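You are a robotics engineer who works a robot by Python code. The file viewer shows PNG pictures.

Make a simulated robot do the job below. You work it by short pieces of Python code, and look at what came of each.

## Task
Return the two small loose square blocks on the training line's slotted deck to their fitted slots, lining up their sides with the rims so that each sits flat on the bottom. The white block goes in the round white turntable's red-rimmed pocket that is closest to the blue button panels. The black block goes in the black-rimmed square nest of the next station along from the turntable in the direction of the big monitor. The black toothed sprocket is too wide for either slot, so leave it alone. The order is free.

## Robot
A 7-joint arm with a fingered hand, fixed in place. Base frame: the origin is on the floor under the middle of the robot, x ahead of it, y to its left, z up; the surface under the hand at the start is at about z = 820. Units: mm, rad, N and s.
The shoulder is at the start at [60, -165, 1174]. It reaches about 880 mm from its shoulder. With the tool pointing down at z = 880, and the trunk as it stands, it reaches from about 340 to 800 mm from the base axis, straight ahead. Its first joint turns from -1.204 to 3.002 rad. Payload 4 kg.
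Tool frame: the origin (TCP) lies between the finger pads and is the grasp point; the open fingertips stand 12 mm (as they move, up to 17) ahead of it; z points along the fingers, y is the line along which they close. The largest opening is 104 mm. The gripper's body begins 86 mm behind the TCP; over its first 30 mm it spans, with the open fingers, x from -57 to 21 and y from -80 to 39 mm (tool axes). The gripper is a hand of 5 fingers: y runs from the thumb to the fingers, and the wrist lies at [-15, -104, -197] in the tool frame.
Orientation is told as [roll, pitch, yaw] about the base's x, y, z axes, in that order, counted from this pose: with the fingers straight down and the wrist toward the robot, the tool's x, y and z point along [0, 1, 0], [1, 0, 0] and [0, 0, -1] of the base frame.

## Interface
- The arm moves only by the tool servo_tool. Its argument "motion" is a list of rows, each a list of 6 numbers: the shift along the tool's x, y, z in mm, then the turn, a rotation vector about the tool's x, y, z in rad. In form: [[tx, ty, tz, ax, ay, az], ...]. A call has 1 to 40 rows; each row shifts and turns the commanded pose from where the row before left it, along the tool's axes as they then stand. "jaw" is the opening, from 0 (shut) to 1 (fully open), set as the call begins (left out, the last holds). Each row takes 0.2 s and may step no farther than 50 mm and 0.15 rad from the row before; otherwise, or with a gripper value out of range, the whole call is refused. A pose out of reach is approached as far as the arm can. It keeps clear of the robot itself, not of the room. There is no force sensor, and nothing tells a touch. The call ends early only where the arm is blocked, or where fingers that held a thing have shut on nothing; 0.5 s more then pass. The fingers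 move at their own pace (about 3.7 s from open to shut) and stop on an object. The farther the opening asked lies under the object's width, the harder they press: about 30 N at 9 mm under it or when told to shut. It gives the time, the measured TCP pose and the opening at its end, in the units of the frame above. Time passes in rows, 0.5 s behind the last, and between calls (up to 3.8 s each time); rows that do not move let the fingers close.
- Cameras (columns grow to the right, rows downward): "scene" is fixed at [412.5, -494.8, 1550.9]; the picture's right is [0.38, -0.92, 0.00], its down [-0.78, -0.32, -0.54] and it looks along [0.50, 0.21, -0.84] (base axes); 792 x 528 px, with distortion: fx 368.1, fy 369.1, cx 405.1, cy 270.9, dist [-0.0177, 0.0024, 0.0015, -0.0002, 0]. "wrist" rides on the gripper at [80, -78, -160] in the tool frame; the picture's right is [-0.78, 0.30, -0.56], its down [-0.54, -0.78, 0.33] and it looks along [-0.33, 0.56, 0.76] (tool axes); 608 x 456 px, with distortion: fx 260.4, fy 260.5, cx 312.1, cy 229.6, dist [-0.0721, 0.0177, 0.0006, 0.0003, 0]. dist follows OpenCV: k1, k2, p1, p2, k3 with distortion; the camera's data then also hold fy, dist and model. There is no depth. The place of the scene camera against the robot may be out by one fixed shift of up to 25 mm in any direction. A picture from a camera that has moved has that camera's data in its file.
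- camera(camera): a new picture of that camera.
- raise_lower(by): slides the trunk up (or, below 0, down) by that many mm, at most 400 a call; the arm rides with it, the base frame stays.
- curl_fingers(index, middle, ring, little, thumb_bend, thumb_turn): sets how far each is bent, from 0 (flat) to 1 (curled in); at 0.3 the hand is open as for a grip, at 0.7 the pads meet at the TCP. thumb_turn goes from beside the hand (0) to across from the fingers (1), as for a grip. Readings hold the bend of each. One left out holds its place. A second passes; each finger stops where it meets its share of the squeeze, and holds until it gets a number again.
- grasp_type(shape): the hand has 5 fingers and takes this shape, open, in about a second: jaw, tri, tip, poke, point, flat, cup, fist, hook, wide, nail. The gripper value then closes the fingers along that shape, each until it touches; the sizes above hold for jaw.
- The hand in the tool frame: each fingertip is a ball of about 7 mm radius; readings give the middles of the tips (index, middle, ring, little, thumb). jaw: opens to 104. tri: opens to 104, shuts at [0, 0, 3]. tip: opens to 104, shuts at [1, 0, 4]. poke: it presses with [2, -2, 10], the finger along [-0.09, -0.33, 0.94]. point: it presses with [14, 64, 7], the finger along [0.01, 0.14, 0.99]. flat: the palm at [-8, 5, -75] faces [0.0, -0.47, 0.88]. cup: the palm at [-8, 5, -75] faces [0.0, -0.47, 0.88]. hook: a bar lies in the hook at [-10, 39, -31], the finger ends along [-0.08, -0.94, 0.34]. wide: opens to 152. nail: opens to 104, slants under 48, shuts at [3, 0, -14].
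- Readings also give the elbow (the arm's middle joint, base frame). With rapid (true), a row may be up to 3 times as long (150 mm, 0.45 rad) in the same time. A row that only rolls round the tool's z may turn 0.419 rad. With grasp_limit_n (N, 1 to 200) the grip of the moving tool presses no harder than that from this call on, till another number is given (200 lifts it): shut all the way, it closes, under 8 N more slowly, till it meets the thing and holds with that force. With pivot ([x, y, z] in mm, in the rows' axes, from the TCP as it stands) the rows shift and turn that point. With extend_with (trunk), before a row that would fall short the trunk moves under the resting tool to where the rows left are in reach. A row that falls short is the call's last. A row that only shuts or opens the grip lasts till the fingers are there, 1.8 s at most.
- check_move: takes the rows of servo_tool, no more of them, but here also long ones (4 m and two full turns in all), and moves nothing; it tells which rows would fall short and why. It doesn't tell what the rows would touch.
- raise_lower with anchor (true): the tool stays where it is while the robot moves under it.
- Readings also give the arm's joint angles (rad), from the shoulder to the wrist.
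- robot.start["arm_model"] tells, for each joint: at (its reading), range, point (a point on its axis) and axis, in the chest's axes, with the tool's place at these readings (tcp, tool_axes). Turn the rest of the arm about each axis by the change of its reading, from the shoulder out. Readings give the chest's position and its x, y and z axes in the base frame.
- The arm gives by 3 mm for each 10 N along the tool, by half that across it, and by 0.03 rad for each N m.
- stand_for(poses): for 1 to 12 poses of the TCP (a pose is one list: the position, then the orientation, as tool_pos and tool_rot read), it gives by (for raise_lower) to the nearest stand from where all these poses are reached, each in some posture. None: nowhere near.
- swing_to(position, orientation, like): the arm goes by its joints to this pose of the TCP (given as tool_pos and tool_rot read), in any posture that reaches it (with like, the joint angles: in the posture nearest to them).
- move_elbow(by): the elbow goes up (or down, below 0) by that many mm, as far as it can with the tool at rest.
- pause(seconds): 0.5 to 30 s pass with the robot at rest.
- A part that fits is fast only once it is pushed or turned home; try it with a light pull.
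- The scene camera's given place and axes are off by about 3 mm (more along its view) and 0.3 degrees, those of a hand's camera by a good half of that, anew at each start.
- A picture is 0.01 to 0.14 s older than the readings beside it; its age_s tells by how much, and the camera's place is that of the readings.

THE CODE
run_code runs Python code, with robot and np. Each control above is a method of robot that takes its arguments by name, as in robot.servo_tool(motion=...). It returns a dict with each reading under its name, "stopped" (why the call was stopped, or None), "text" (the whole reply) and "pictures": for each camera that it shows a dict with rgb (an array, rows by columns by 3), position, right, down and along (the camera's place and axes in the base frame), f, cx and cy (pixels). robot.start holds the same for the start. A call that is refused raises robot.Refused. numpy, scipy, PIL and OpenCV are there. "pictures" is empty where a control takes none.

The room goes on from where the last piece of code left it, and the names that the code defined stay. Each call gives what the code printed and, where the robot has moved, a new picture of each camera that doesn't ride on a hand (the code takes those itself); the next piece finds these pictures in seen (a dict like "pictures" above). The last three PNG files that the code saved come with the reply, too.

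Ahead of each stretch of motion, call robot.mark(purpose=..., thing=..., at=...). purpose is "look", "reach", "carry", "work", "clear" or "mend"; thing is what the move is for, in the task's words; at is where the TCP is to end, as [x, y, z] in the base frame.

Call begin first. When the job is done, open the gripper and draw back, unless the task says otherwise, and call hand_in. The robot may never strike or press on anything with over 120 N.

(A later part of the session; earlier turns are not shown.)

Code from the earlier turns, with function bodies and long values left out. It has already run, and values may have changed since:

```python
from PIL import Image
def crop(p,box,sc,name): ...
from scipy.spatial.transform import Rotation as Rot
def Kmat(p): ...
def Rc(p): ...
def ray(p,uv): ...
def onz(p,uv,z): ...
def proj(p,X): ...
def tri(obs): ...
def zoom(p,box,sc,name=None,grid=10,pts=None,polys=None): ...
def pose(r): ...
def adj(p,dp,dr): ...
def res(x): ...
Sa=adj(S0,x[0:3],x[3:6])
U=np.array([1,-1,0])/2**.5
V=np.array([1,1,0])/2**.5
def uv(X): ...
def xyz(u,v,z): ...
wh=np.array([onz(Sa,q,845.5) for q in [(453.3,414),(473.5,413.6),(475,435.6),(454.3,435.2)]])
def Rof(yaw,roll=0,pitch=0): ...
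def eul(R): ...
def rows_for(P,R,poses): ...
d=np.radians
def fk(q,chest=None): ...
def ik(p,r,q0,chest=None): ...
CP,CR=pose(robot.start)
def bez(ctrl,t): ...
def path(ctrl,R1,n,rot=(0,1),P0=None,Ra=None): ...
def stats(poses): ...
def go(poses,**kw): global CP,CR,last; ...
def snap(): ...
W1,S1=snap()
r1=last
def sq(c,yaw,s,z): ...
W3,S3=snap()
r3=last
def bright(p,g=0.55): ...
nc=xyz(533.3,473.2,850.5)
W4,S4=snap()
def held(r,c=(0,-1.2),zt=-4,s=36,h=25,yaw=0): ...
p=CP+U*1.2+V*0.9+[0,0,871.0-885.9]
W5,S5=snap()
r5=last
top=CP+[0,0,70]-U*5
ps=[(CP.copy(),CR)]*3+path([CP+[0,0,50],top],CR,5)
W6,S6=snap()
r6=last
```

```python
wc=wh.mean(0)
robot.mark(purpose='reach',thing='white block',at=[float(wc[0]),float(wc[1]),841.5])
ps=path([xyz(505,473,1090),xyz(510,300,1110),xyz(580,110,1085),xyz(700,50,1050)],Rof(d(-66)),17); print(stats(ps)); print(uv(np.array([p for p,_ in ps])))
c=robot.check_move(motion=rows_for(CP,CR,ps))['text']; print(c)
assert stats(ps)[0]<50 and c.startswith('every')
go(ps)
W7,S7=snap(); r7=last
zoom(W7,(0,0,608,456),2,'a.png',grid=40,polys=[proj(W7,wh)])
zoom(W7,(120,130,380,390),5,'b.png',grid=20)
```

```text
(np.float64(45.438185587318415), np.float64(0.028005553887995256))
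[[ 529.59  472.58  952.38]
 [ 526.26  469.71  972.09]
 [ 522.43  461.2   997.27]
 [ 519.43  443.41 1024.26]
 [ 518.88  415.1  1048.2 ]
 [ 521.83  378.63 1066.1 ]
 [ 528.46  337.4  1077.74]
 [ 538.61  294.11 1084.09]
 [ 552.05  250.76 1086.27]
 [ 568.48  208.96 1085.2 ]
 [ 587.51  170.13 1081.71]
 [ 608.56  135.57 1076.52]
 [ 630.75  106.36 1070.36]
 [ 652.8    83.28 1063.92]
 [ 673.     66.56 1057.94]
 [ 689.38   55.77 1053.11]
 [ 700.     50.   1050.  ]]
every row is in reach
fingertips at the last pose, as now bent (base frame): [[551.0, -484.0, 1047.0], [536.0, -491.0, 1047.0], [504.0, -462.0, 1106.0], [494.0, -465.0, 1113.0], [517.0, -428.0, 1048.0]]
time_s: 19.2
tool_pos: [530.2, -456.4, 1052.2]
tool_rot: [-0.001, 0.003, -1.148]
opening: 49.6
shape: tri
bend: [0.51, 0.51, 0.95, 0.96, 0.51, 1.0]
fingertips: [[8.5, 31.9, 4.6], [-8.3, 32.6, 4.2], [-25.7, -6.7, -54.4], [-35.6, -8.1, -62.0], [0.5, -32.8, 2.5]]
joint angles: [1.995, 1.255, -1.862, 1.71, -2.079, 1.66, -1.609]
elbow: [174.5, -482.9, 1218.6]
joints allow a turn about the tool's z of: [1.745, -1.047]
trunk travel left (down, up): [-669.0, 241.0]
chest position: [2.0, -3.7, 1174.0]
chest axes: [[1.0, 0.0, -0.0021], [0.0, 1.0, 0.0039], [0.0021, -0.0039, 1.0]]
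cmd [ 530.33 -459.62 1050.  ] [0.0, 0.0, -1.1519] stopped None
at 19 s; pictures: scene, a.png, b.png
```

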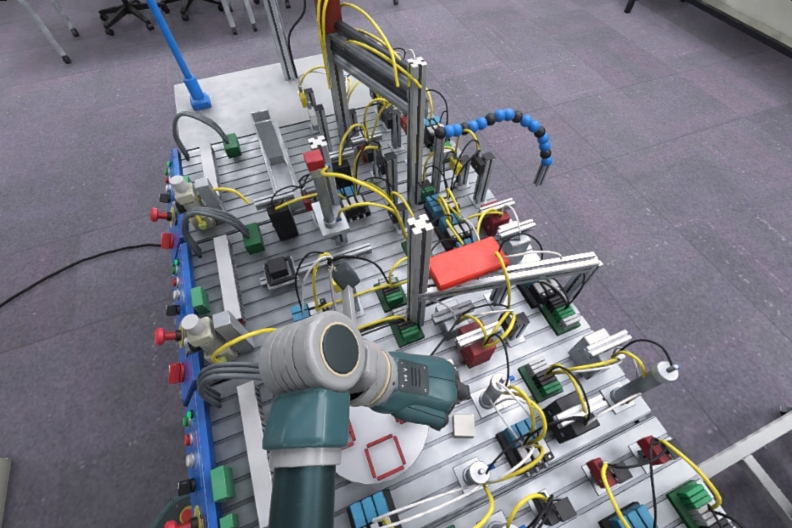

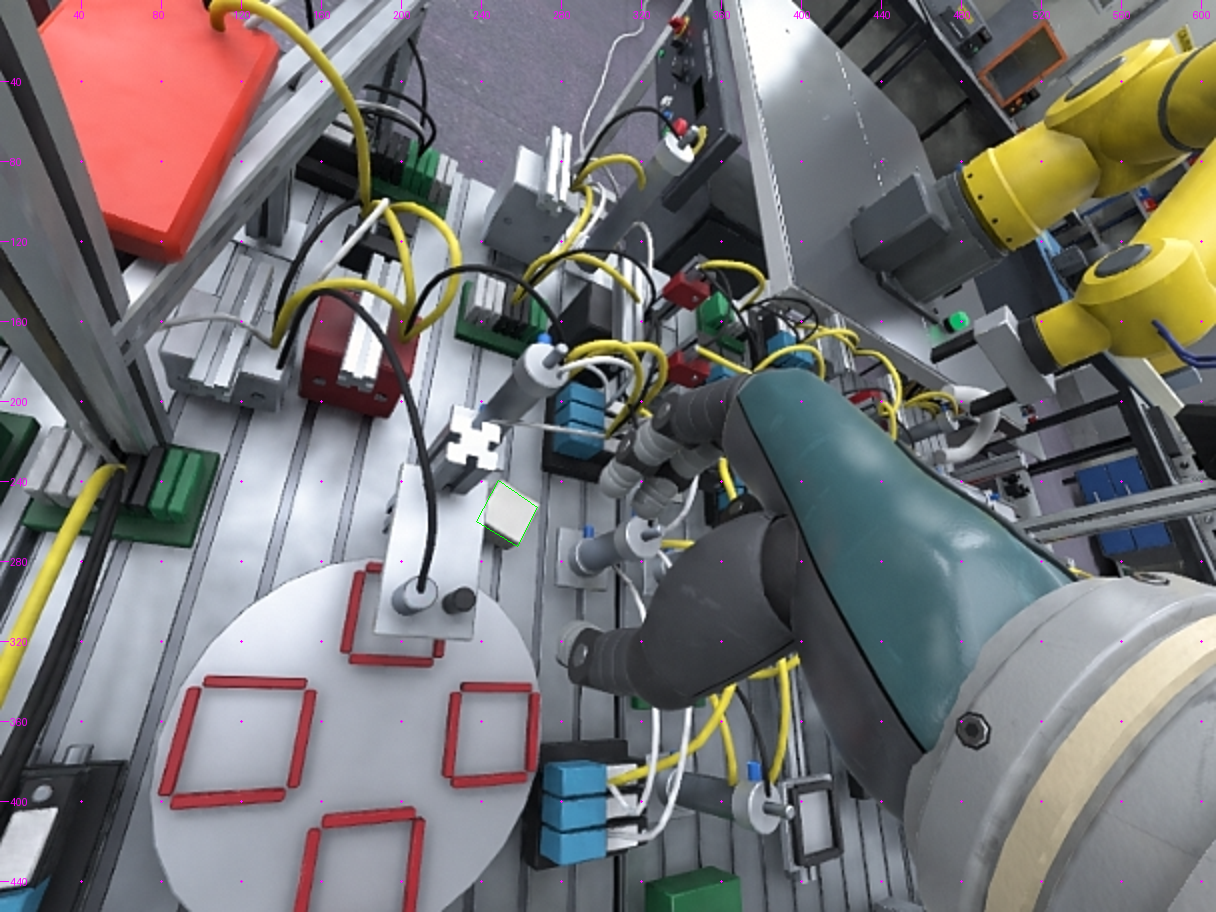

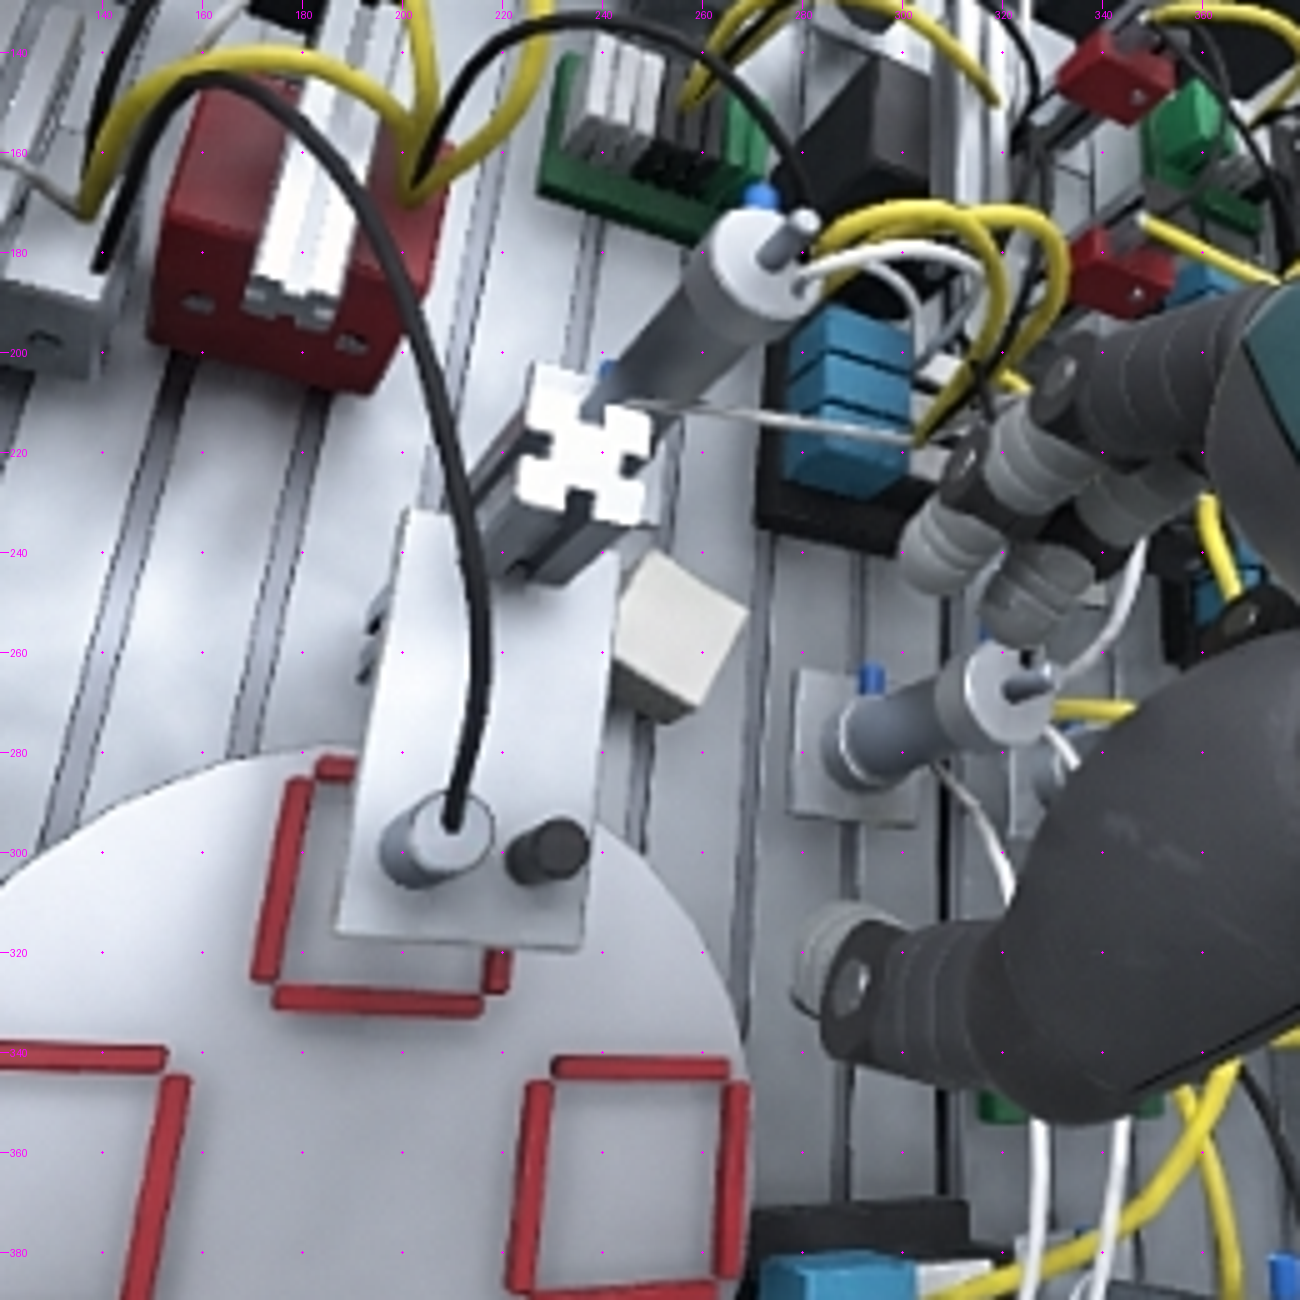

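```python
for n,a,b in [('post top',(447,368.5),(236,218.5)),('cyl1 top',(499.3,380.8),(272.5,182)),('cyl1 rod',(502.5,379.3),(280.5,174)),('cyl2 top',(479.2,472),(321,268)),('cyl2 rod',(481.5,471),(329,265.5)),
  ('sensor top',(403.5,381.5),(210.5,296)),('sensor2 top',(409,397),(232,298.5)),('splate tl',(391.8,383),(187.3,315.7)),('splate bl',(402.8,410),(236,318.7)),('splate br',(449.5,391),(243.3,238)),
  ('wh tr',(473.5,413.6),(250.3,239.7)),('wh br',(475,435.6),(269.2,252)),('wh bl',(454.3,435.2),(259.3,271)),('hose',(535,445),(303,217)),('valve blue',(514,448),(301,223))]:
    Xq,e=tri([(Sa,a),(W7,b)]); print(n,uv(Xq),np.round(e[0],1))
# curve matching
def curve3(ca,pa,cb,pb):
    pb=np.array(pb,float); t=np.linspace(0,len(pb)-1,300); D=np.stack([np.interp(t,np.arange(len(pb)),pb[:,k]) for k in(0,1)],1); out=[]
    for a in pa:
        rs=[tri([(ca,a),(cb,tuple(b))]) for b in D]; i=np.argmin([r[1][0] for r in rs]); out.append(np.r_[uv(rs[i][0]),rs[i][1][0]])
    return np.array(out)
cable=curve3(Sa,[(404.5,381),(410,377),(418,370),(426,360.5),(434,351),(442,341),(450,330),(458,320)],W7,[(210,295),(213,282),(215.5,265),(215,248),(211.5,227),(206,206),(198,183),(188,165),(178,153),(168,147),(160,145)]); print(cable)
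print(curve3(Sa,[(512,386),(522,395),(530,404),(533,420),(531,432)],W7,[(282,178),(292,173),(303,171),(313,175),(319,187),(317,199),(303,217)]))
print(curve3(Sa,[(520,394),(535,403),(543,415),(545,428),(540,438)],W7,[(300,173),(312,173),(322,172),(329,177),(331,187),(326,198),(315,205)]))
zoom(W7,(340,0,608,200),5,'a.png',grid=0); zoom(W1,(280,0,520,130),5,'b.png',grid=0); zoom(S7,(140,0,400,130),5,'c.png',grid=0)
```

```text
post top [762.16  89.46 982.41] 2.1
cyl1 top [836.89  43.75 957.48] 0.5
cyl1 rod [837.73  41.58 975.33] 1.7
cyl2 top [752.24 -60.64 913.49] 1.1
cyl2 rod [752.07 -60.79 932.33] 0.7
sensor top [690.3   99.93 967.2 ] 0.8
sensor2 top [691.    76.72 955.72] 1.5
splate tl [674.18 112.38 939.39] 1.0
splate bl [674.67  65.21 938.63] 0.6
splate br [760.96  65.19 936.9 ] 3.3
wh tr [798.69  26.93 850.5 ] 0.1
wh br [784.9   -6.97 848.39] 0.8
wh bl [751.07   7.75 850.01] 1.4
hose [867.2  -63.8  854.76] 6.0
valve blue [834.5  -50.58 872.8 ] 3.5
[[ 691.75  100.28  966.14    0.34]
 [ 701.34  100.95  973.13    0.07]
 [ 715.91  103.41  984.08    0.1 ]
 [ 732.34  109.78  994.33    0.1 ]
 [ 749.45  117.53  999.63    0.04]
 [ 767.85  127.04 1002.37    0.1 ]
 [ 788.27  139.44 1001.57    0.05]
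 [ 813.07  155.72  987.48    0.03]]
[[835.7   22.15 999.81   0.  ]
 [848.16   6.48 985.25   0.02]
 [857.51  -8.52 971.89   0.03]
 [855.77 -29.5  953.54   0.  ]
 [852.82 -42.58 926.74   0.  ]]
[[ 839.77    7.01 1002.06    0.  ]
 [ 869.24   -9.49  962.64    0.01]
 [ 866.49  -30.13  973.37    0.03]
 [ 864.34  -46.74  959.43    0.06]
 [ 857.91  -55.76  935.96    0.02]]
at 19 s; pictures: a.png, b.png, c.png
```

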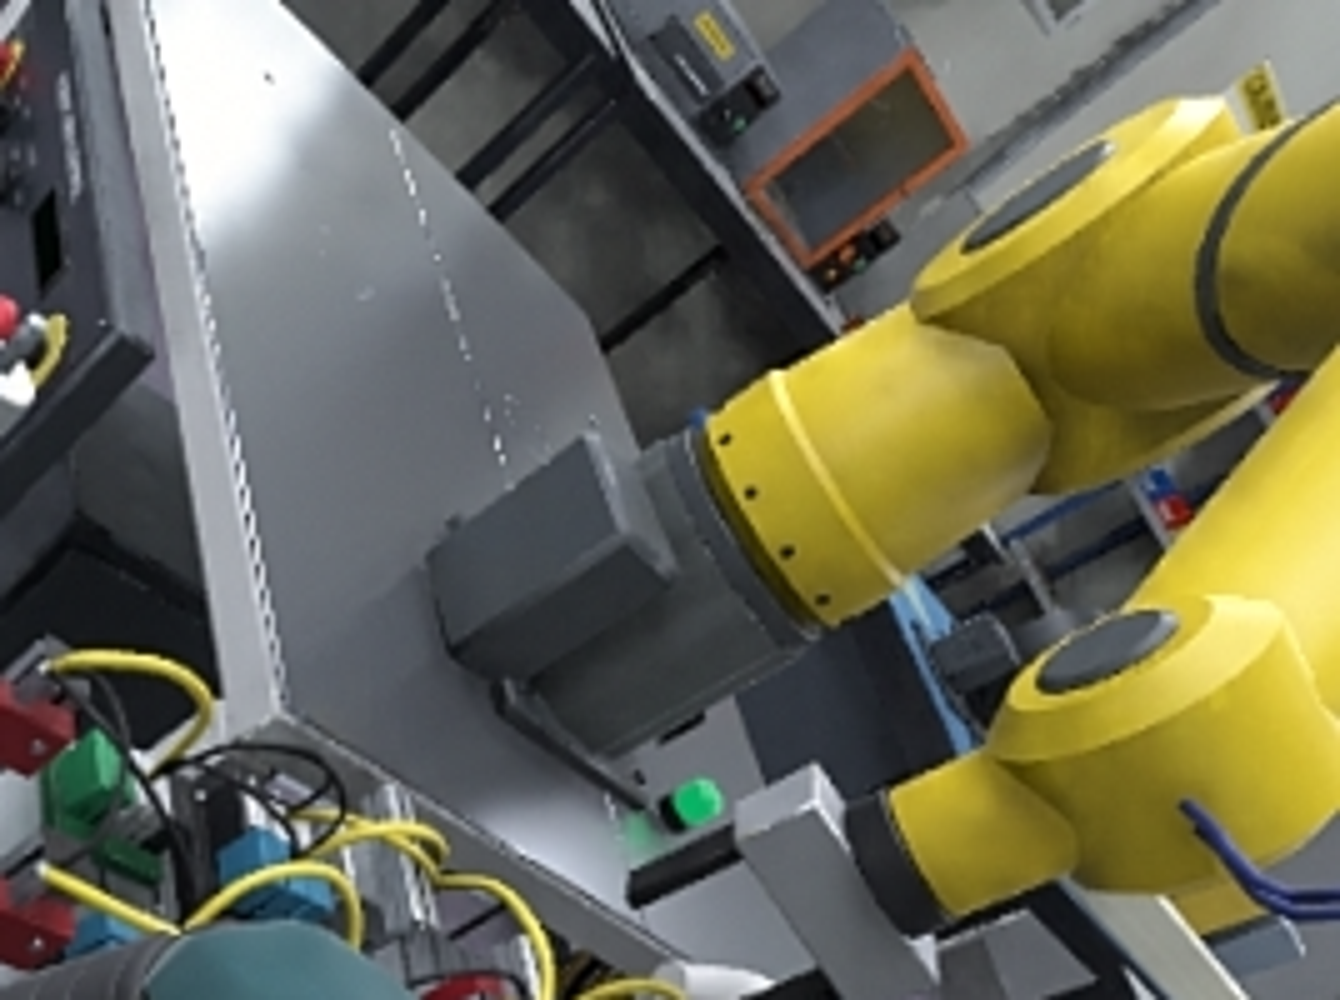

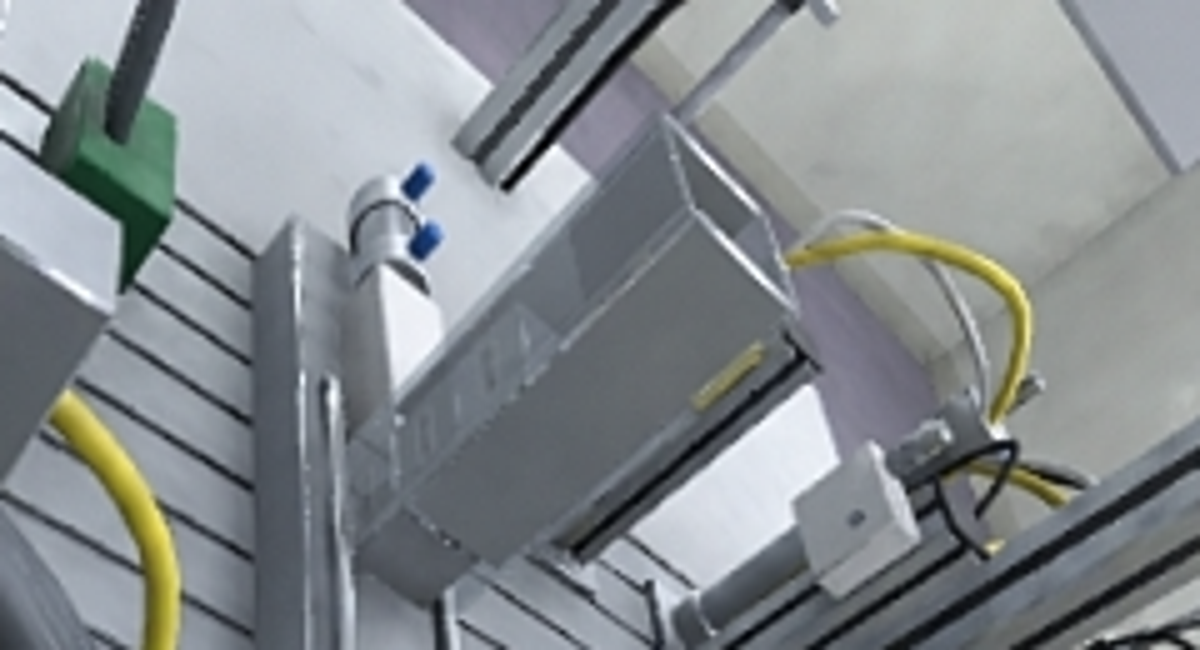

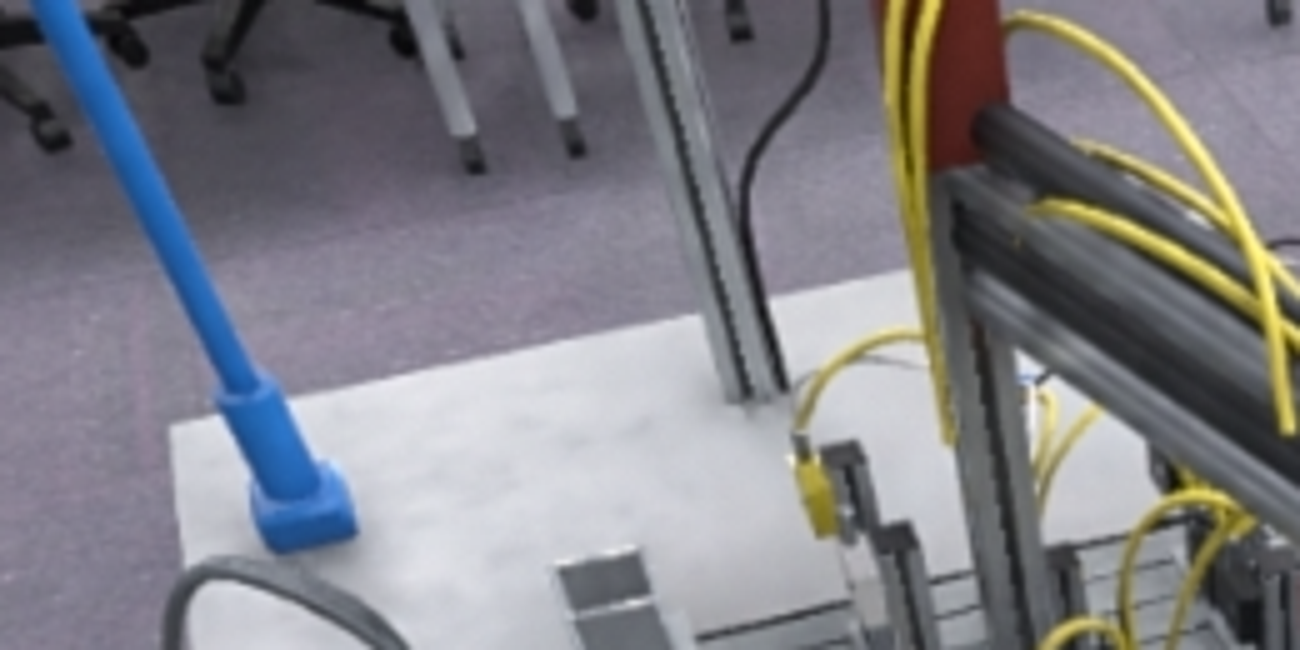

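```python
def tp_(r,pts): Pm,Rm=pose(r); return np.array(pts,float)@Rm.T+Pm
cam=np.array([80,-78,-160.]); cr=np.array([-0.78,0.30,-0.56]); cd=np.array([-0.54,-0.78,0.33]); ca=np.array([-0.33,0.56,0.76])
def cbox(h,a): return [cam+cr*i*h+cd*j*h+ca*a for i,j in((1,1),(1,-1),(-1,-1),(-1,1))]
ims=[]
for S,r in((S1,r1),(S3,r3),(S6,r6),(S7,r7)):
    c=proj(S,tp_(r,[cam]))[0]; b=(int(c[0])-35,int(c[1])-35,int(c[0])+35,int(c[1])+35)
    ims.append(zoom(bright(S,0.7),b,9,grid=10,pts=[c],polys=[proj(S,tp_(r,cbox(12,a))) for a in (0,-25)]))
o=Image.new('RGB',(1260,1260))
for i,m in enumerate(ims): o.paste(m,((i%2)*630,(i//2)*630))
o.save('a.png')
g=[[xx,yy,zz] for xx in(-57,21) for yy in(-80,39) for zz in (-86,)]
zoom(bright(S7,0.7),(300,240,490,450),6,'b.png',pts=proj(S7,tp_(r7,g+r7['fingertips'])),grid=20)
zoom(bright(S6,0.7),(130,160,310,290),7,'c.png',pts=proj(S6,tp_(r6,g+r6['fingertips'])),grid=20)
```

```text
at 19 s; pictures: a.png, b.png, c.png
```

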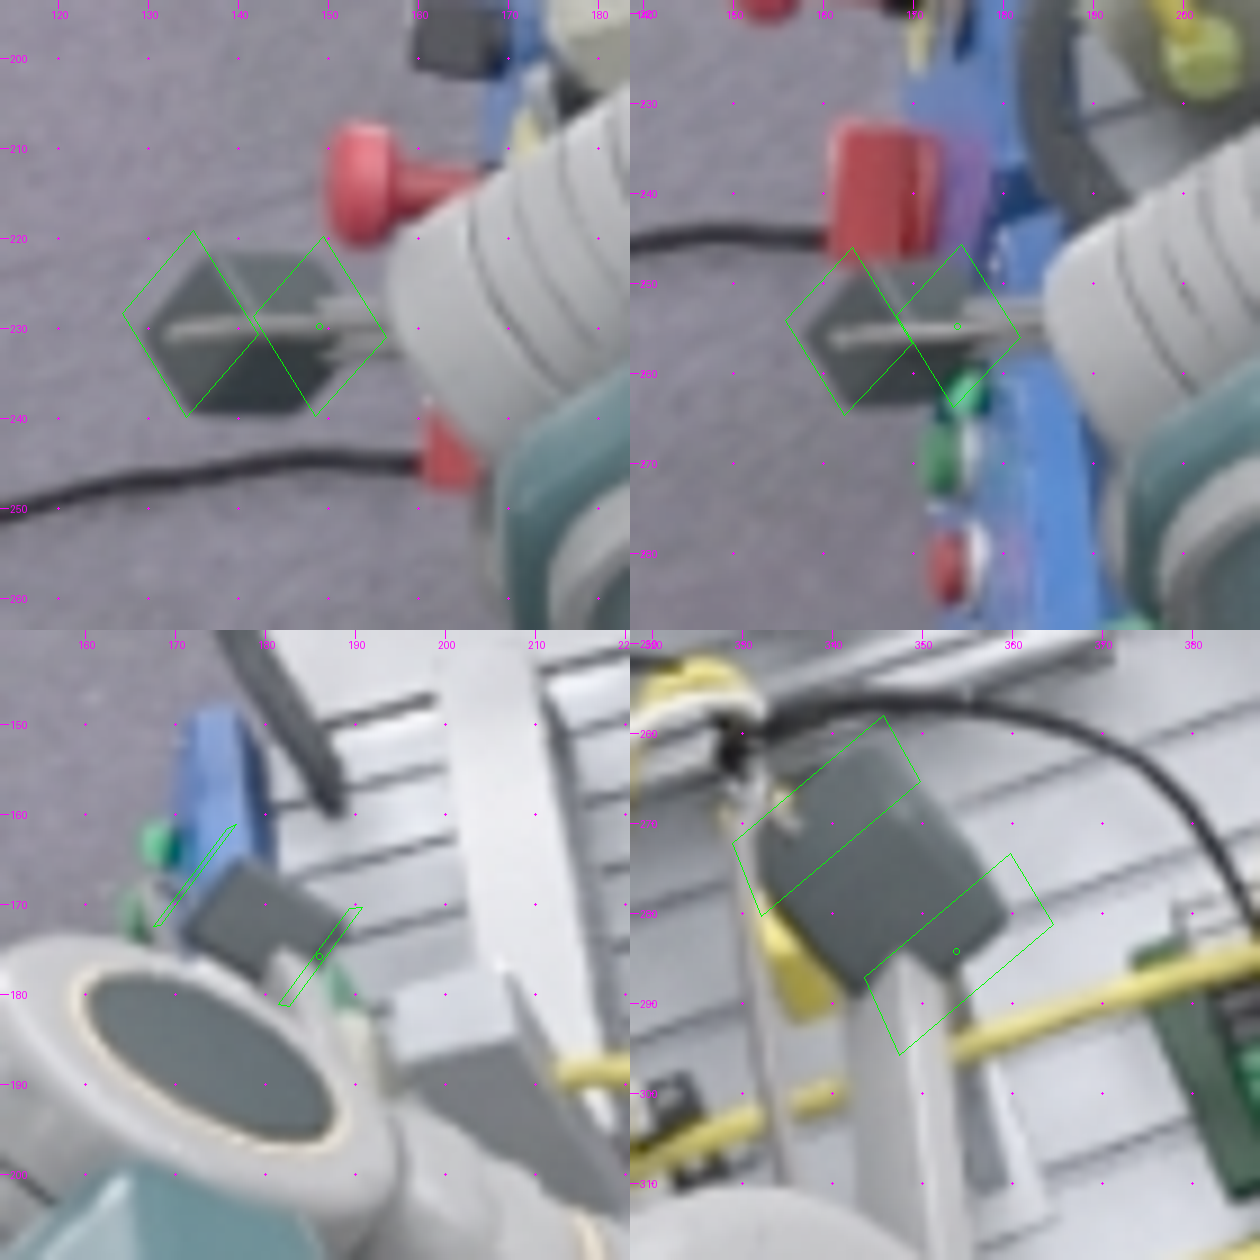

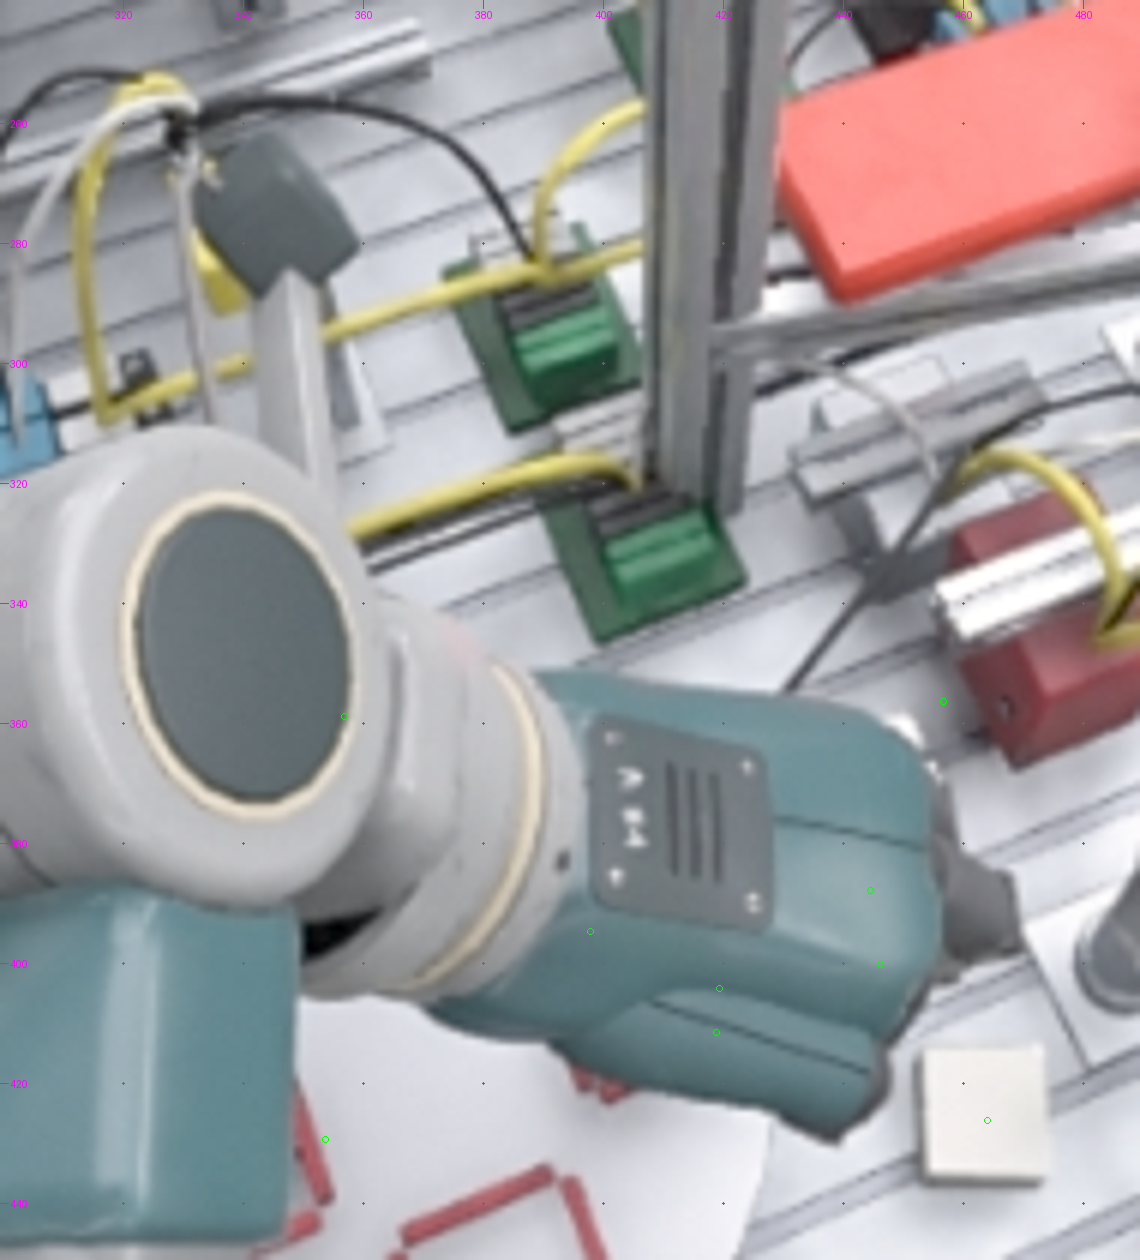

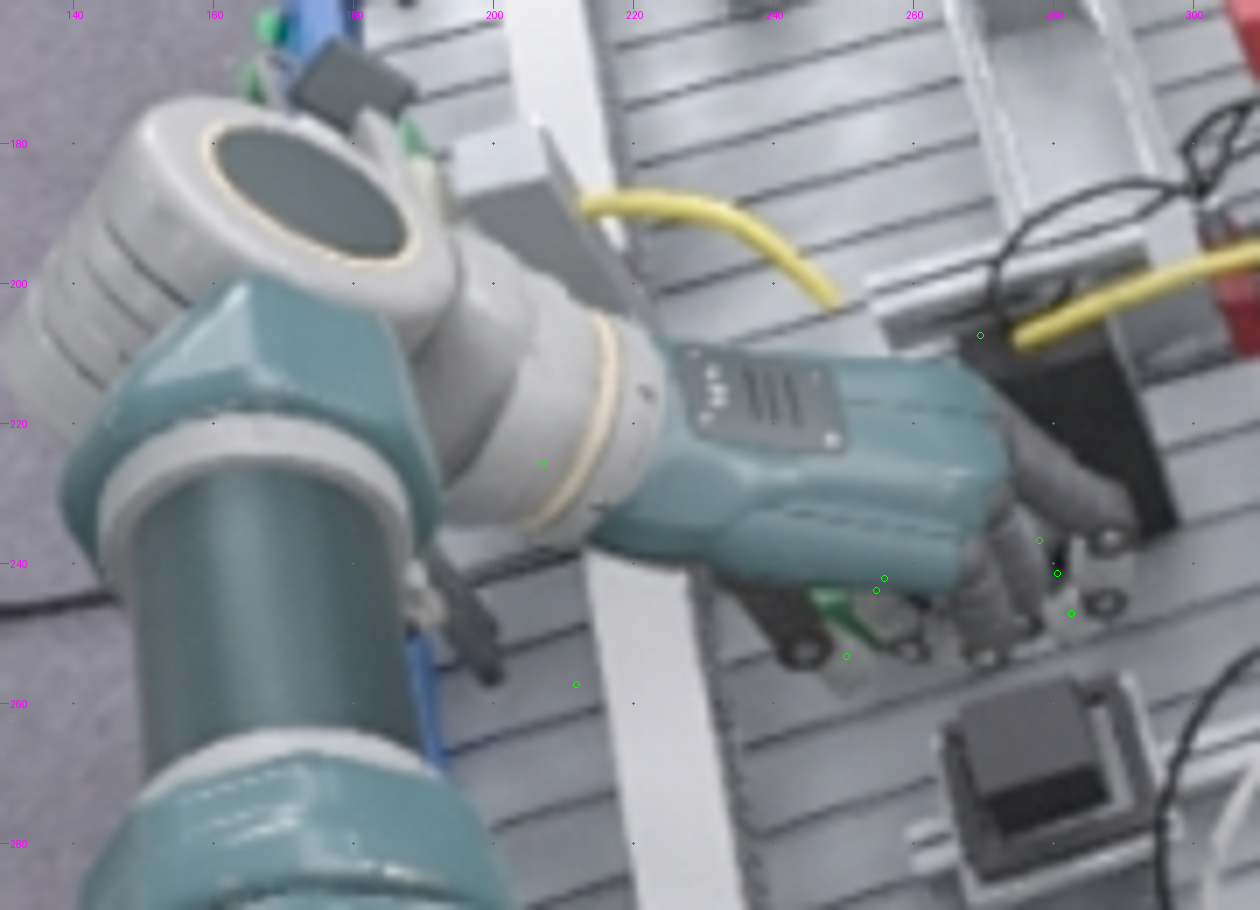

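```python
def chain(pts,n=6):
    pts=np.array(pts,float); return np.concatenate([np.linspace(a,b,n) for a,b in zip(pts[:-1],pts[1:])])
HAND={'index':chain([(8,32,4,7),(9,45,-14,8),(11,51,-42,9),(11,25,-88,11)]),
'middle':chain([(-8,33,4,7),(-9,46,-14,8),(-10,53,-43,9),(-10,27,-92,12)]),
'ring':chain([(-29,22,-90,11),(-27,24,-44,9),(-26,0,-38,8),(-26,-7,-54,7)]),
'little':chain([(-47,12,-87,11),(-42,12,-44,9),(-38,-10,-45,8),(-36,-8,-62,7)]),
'palm':np.concatenate([chain([(-45,10,-90,13),(-36,-50,-130,18)]),chain([(9,22,-92,13),(3,-50,-130,18)]),chain([(-15,22,-95,15),(-15,-50,-130,25)])]),
'thumb':chain([(0,-33,3,7),(1,-46,-22,10),(3,-44,-60,14),(3,-35,-100,20)]),
'flange':chain([(-15,-75,-158,37),(-15,-104,-197,42)]),
'cam':np.array([np.r_[cam-ca*12.5,16]]),
'stalk':chain([np.r_[cam-ca*8,7],(20,-82,-168,7)])}
def dbox(p,lo_,hi_): return np.linalg.norm(np.maximum(0,np.maximum(np.array(lo_)-p,p-np.array(hi_))),axis=1)
def dcyl(p,c,r,top): return np.hypot(np.maximum(0,np.hypot(p[:,0]-c[0],p[:,1]-c[1])-r),np.maximum(0,p[:,2]-top))
def dcur(p,C,r): return np.linalg.norm(p[:,None]-C[None],axis=2).min(1)-r
cab=chain(cable[:,:3]-[0,0,1.5])
h1=chain([(838,28,945),(845,12,975),(855,-8,972),(856,-30,953),(853,-43,927),(860,-60,875)])
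h2=chain([(838,28,850),(838,20,880),(840,-10,900),(855,-58,875)])
h3=chain([(765,-65,910),(785,-52,945),(815,-45,960),(860,-35,960)])
OBS={'post':lambda p:dbox(p,(752,79,0),(773,101,981)),'plate':lambda p:dbox(p,(674,65,932),(761,114,938)),
'cyl1':lambda p:np.minimum(dcyl(p,(838,43),15,957),dcyl(p,(838,43),4,975)),'cyl2':lambda p:np.minimum(dcyl(p,(752,-61),15,914),dcyl(p,(752,-61),4,932)),
'sens':lambda p:np.minimum(dcyl(p,(690,100),8,966),dcyl(p,(691,77),6,955)),'cable':lambda p:dcur(p,cab,2),'h1':lambda p:dcur(p,h1,3),'h2':lambda p:dcur(p,h2,2),'h3':lambda p:dcur(p,h3,2),
'table':lambda p:dcyl(p,(622.6,90),101,861),'valve':lambda p:dbox(p,(826,-85,0),(900,-18,872))}
def clear(Pt,Rt,top=4):
    out=[]
    for hn,H in HAND.items():
        p=uv(H[:,:3]@Rt.T+Pt)
        for on,f in OBS.items(): out.append((round(float((f(p)-H[:,3]).min()),1),hn,on))
    return sorted(out)[:top]
def Rw(yaw,ty,tx): return Rof(d(yaw))@Rot.from_euler('y',d(ty)).as_matrix()@Rot.from_euler('x',d(tx)).as_matrix()
wg=np.array([wc[0],wc[1],842.])
for yaw in(-68,-60):
  for ty in (-5,0,4,8):
    for tx in (-8,0,8):
        print(yaw,ty,tx,clear(wg,Rw(yaw,ty,tx)))
zoom(W7,(230,160,370,300),9,'a.png',grid=10,polys=[proj(W7,np.array([xyz(*a) for a in np.r_[h,h[::-1]]])) for h in(h1,h2,h3)])
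zoom(Sa,(440,360,570,500),9,'b.png',grid=10,polys=[proj(Sa,np.array([xyz(*a) for a in np.r_[h,h[::-1]]])) for h in(h1,h2,h3)])
```

```text
-68 -5 -8 [(-1.7, 'thumb', 'plate'), (1.6, 'flange', 'sens'), (6.2, 'index', 'h2'), (6.9, 'palm', 'plate')]
-68 -5 0 [(0.2, 'index', 'h2'), (3.4, 'thumb', 'plate'), (3.7, 'middle', 'valve'), (4.0, 'stalk', 'cable')]
-68 -5 8 [(-1.7, 'middle', 'valve'), (-1.5, 'cam', 'cable'), (-1.4, 'index', 'h2'), (3.0, 'stalk', 'cable')]
-68 0 -8 [(5.8, 'thumb', 'plate'), (7.7, 'index', 'h2'), (8.1, 'middle', 'valve'), (8.2, 'thumb', 'table')]
-68 0 0 [(2.2, 'index', 'h2'), (2.5, 'middle', 'valve'), (6.4, 'cam', 'cable'), (8.2, 'stalk', 'cable')]
-68 0 8 [(-3.5, 'middle', 'valve'), (-0.1, 'index', 'h2'), (5.0, 'cam', 'cable'), (8.5, 'palm', 'h3')]
-68 4 -8 [(5.8, 'little', 'cyl2'), (7.7, 'middle', 'valve'), (8.2, 'thumb', 'table'), (9.0, 'index', 'h2')]
-68 4 0 [(2.0, 'middle', 'valve'), (3.4, 'index', 'h2'), (4.6, 'little', 'cyl2'), (8.0, 'palm', 'cyl2')]
-68 4 8 [(-4.2, 'middle', 'valve'), (1.6, 'index', 'h2'), (4.5, 'palm', 'h3'), (5.5, 'little', 'h3')]
-68 8 -8 [(0.4, 'little', 'cyl2'), (3.5, 'palm', 'cyl2'), (7.6, 'middle', 'valve'), (8.3, 'thumb', 'table')]
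-68 8 0 [(-0.7, 'little', 'cyl2'), (1.2, 'palm', 'cyl2'), (2.0, 'middle', 'valve'), (5.2, 'index', 'h2')]
-68 8 8 [(-4.5, 'middle', 'valve'), (1.3, 'palm', 'h3'), (2.1, 'little', 'h3'), (2.2, 'little', 'cyl2')]
-60 -5 -8 [(3.5, 'index', 'cyl1'), (4.2, 'thumb', 'plate'), (6.2, 'index', 'h2'), (8.4, 'thumb', 'table')]
-60 -5 0 [(-0.5, 'index', 'h2'), (2.5, 'index', 'cyl1'), (5.5, 'middle', 'h2'), (7.4, 'thumb', 'plate')]
-60 -5 8 [(-3.6, 'index', 'h2'), (1.0, 'index', 'cyl1'), (2.6, 'middle', 'h2'), (2.7, 'cam', 'cable')]
-60 0 -8 [(7.3, 'index', 'h2'), (7.5, 'index', 'cyl1'), (9.0, 'thumb', 'table'), (9.7, 'middle', 'valve')]
-60 0 0 [(0.3, 'index', 'h2'), (5.5, 'middle', 'valve'), (6.2, 'index', 'cyl1'), (7.8, 'middle', 'h2')]
-60 0 8 [(-1.6, 'index', 'h2'), (2.6, 'middle', 'valve'), (5.2, 'middle', 'h2'), (5.7, 'index', 'cyl1')]
-60 4 -8 [(5.3, 'little', 'cyl2'), (8.0, 'index', 'h2'), (8.2, 'middle', 'valve'), (8.7, 'palm', 'cyl2')]
-60 4 0 [(1.2, 'index', 'h2'), (3.8, 'middle', 'valve'), (8.0, 'little', 'cyl2'), (8.4, 'palm', 'h3')]
-60 4 8 [(-1.0, 'index', 'h2'), (0.4, 'middle', 'valve'), (5.7, 'palm', 'h3'), (6.9, 'middle', 'h2')]
-60 8 -8 [(-0.3, 'little', 'cyl2'), (1.9, 'palm', 'cyl2'), (7.1, 'middle', 'valve'), (9.0, 'index', 'h2')]
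-60 8 0 [(1.9, 'middle', 'valve'), (2.6, 'index', 'h2'), (3.2, 'little', 'cyl2'), (3.5, 'palm', 'cyl2')]
-60 8 8 [(-2.1, 'middle', 'valve'), (0.0, 'index', 'h2'), (2.0, 'palm', 'h3'), (5.0, 'little', 'h3')]
at 19 s; pictures: a.png, b.png
```

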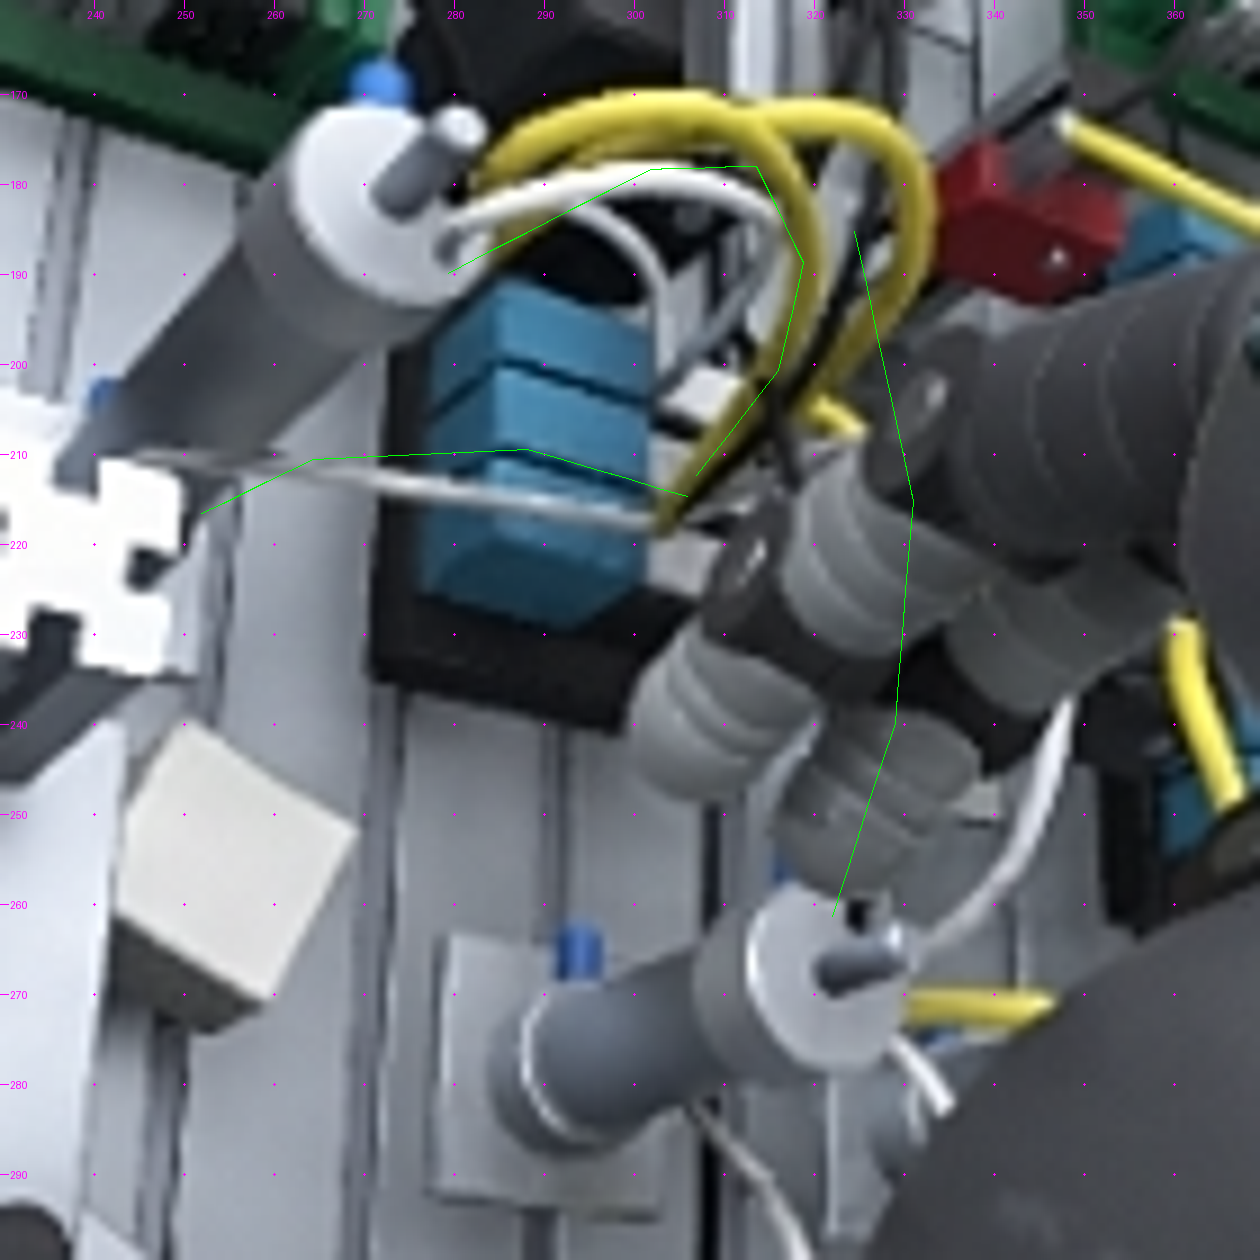

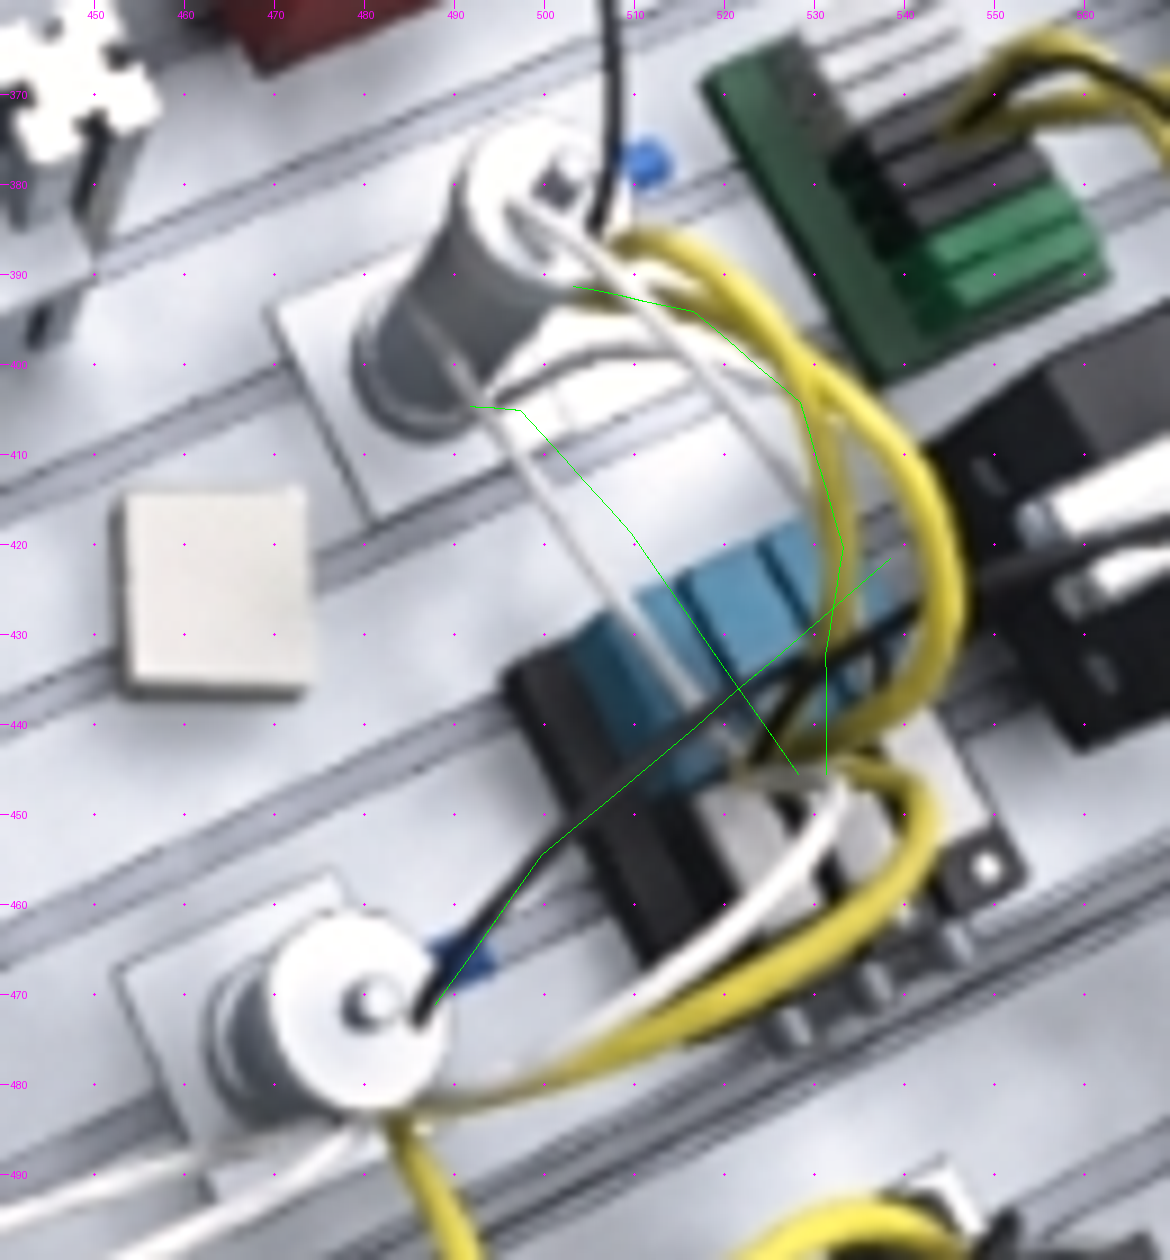

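```python
def onx(c,r,q,xx):
    Pm,Rm=pose(r); o=Rm.T@(c['position']-Pm); dd=Rm.T@ray(c,q); return o+dd*(xx-o[0])/dd[0]
print('mid DIP',onx(S6,r6,(287.4,245.6),-16),'mid PIP',onx(S6,r6,(288,236.2),-17),'ring PIP',onx(S6,r6,(276,248.5),-35),'lit PIP',onx(S6,r6,(270.5,253.3),-50),'lit DIP',onx(S6,r6,(259.5,252.5),-46),'thumb IP',onx(S6,r6,(244.5,252.3),-9))
print('idx DIP',onx(W6,r6,(312,223),16),'idx PIP',onx(W6,r6,(331,206),18))
def tool_cam(c,r):
    Pm,Rm=pose(r); q=dict(c); q['position']=Rm.T@(c['position']-Pm)
    for k in('right','down','along'): q[k]=Rm.T@np.array(c[k])
    return q
print(curve3(Sa,[(487,396),(493,404),(500,414),(508,425),(516,437),(521,444)],W7,[(238,209.5),(245,210.3),(260,211.3),(275,213.3),(290,215.7),(302,217.5)]))
for n,a,b in [('base tl bot',(495,434.5),(271,235.5)),('blue a',(510,425.5),(285,219.5)),('blue b',(529,417),(286,190.5)),('blue c',(503,430),(276,224)),('blue d',(521.5,444),(301.3,223.5)),('blue e',(513.5,448),(293,229.3))]:
    Xq,e=tri([(Sa,a),(W7,b)]); print(n,uv(Xq),np.round(e[0],1))
zoom(bright(S6),(225,205,300,265),16,'a.png',grid=10,pts=proj(S6,tp_(r6,np.concatenate([HAND[k][::5,:3] for k in('middle','little','thumb')]))))
```

```text
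mid DIP [-16.    43.74  -4.97] mid PIP [-17.    52.54 -33.53] ring PIP [-35.    23.19 -29.76] lit PIP [-50.    12.01 -38.92] lit DIP [-46.    -6.19 -46.31] thumb IP [ -9.   -39.5  -17.05]
idx DIP [ 16.    35.79 -12.55] idx PIP [ 18.    38.11 -37.44]
[[821.89  37.7  902.92   0.01]
 [825.69  22.16 900.18   0.02]
 [829.17   3.23 898.34   0.  ]
 [834.45 -17.14 892.8    0.02]
 [836.99 -38.76 893.34   0.  ]
 [846.16 -50.58 874.99   1.36]]
base tl bot [824.26 -18.16 825.72] 0.0
blue a [840.3  -19.2  872.32] 3.4
blue b [883.56 -17.24 878.03] 3.5
blue c [837.59 -17.7  844.6 ] 1.1
blue d [843.9  -52.64 868.27] 3.9
blue e [838.41 -51.45 843.16] 0.6
at 19 s; pictures: a.png
```

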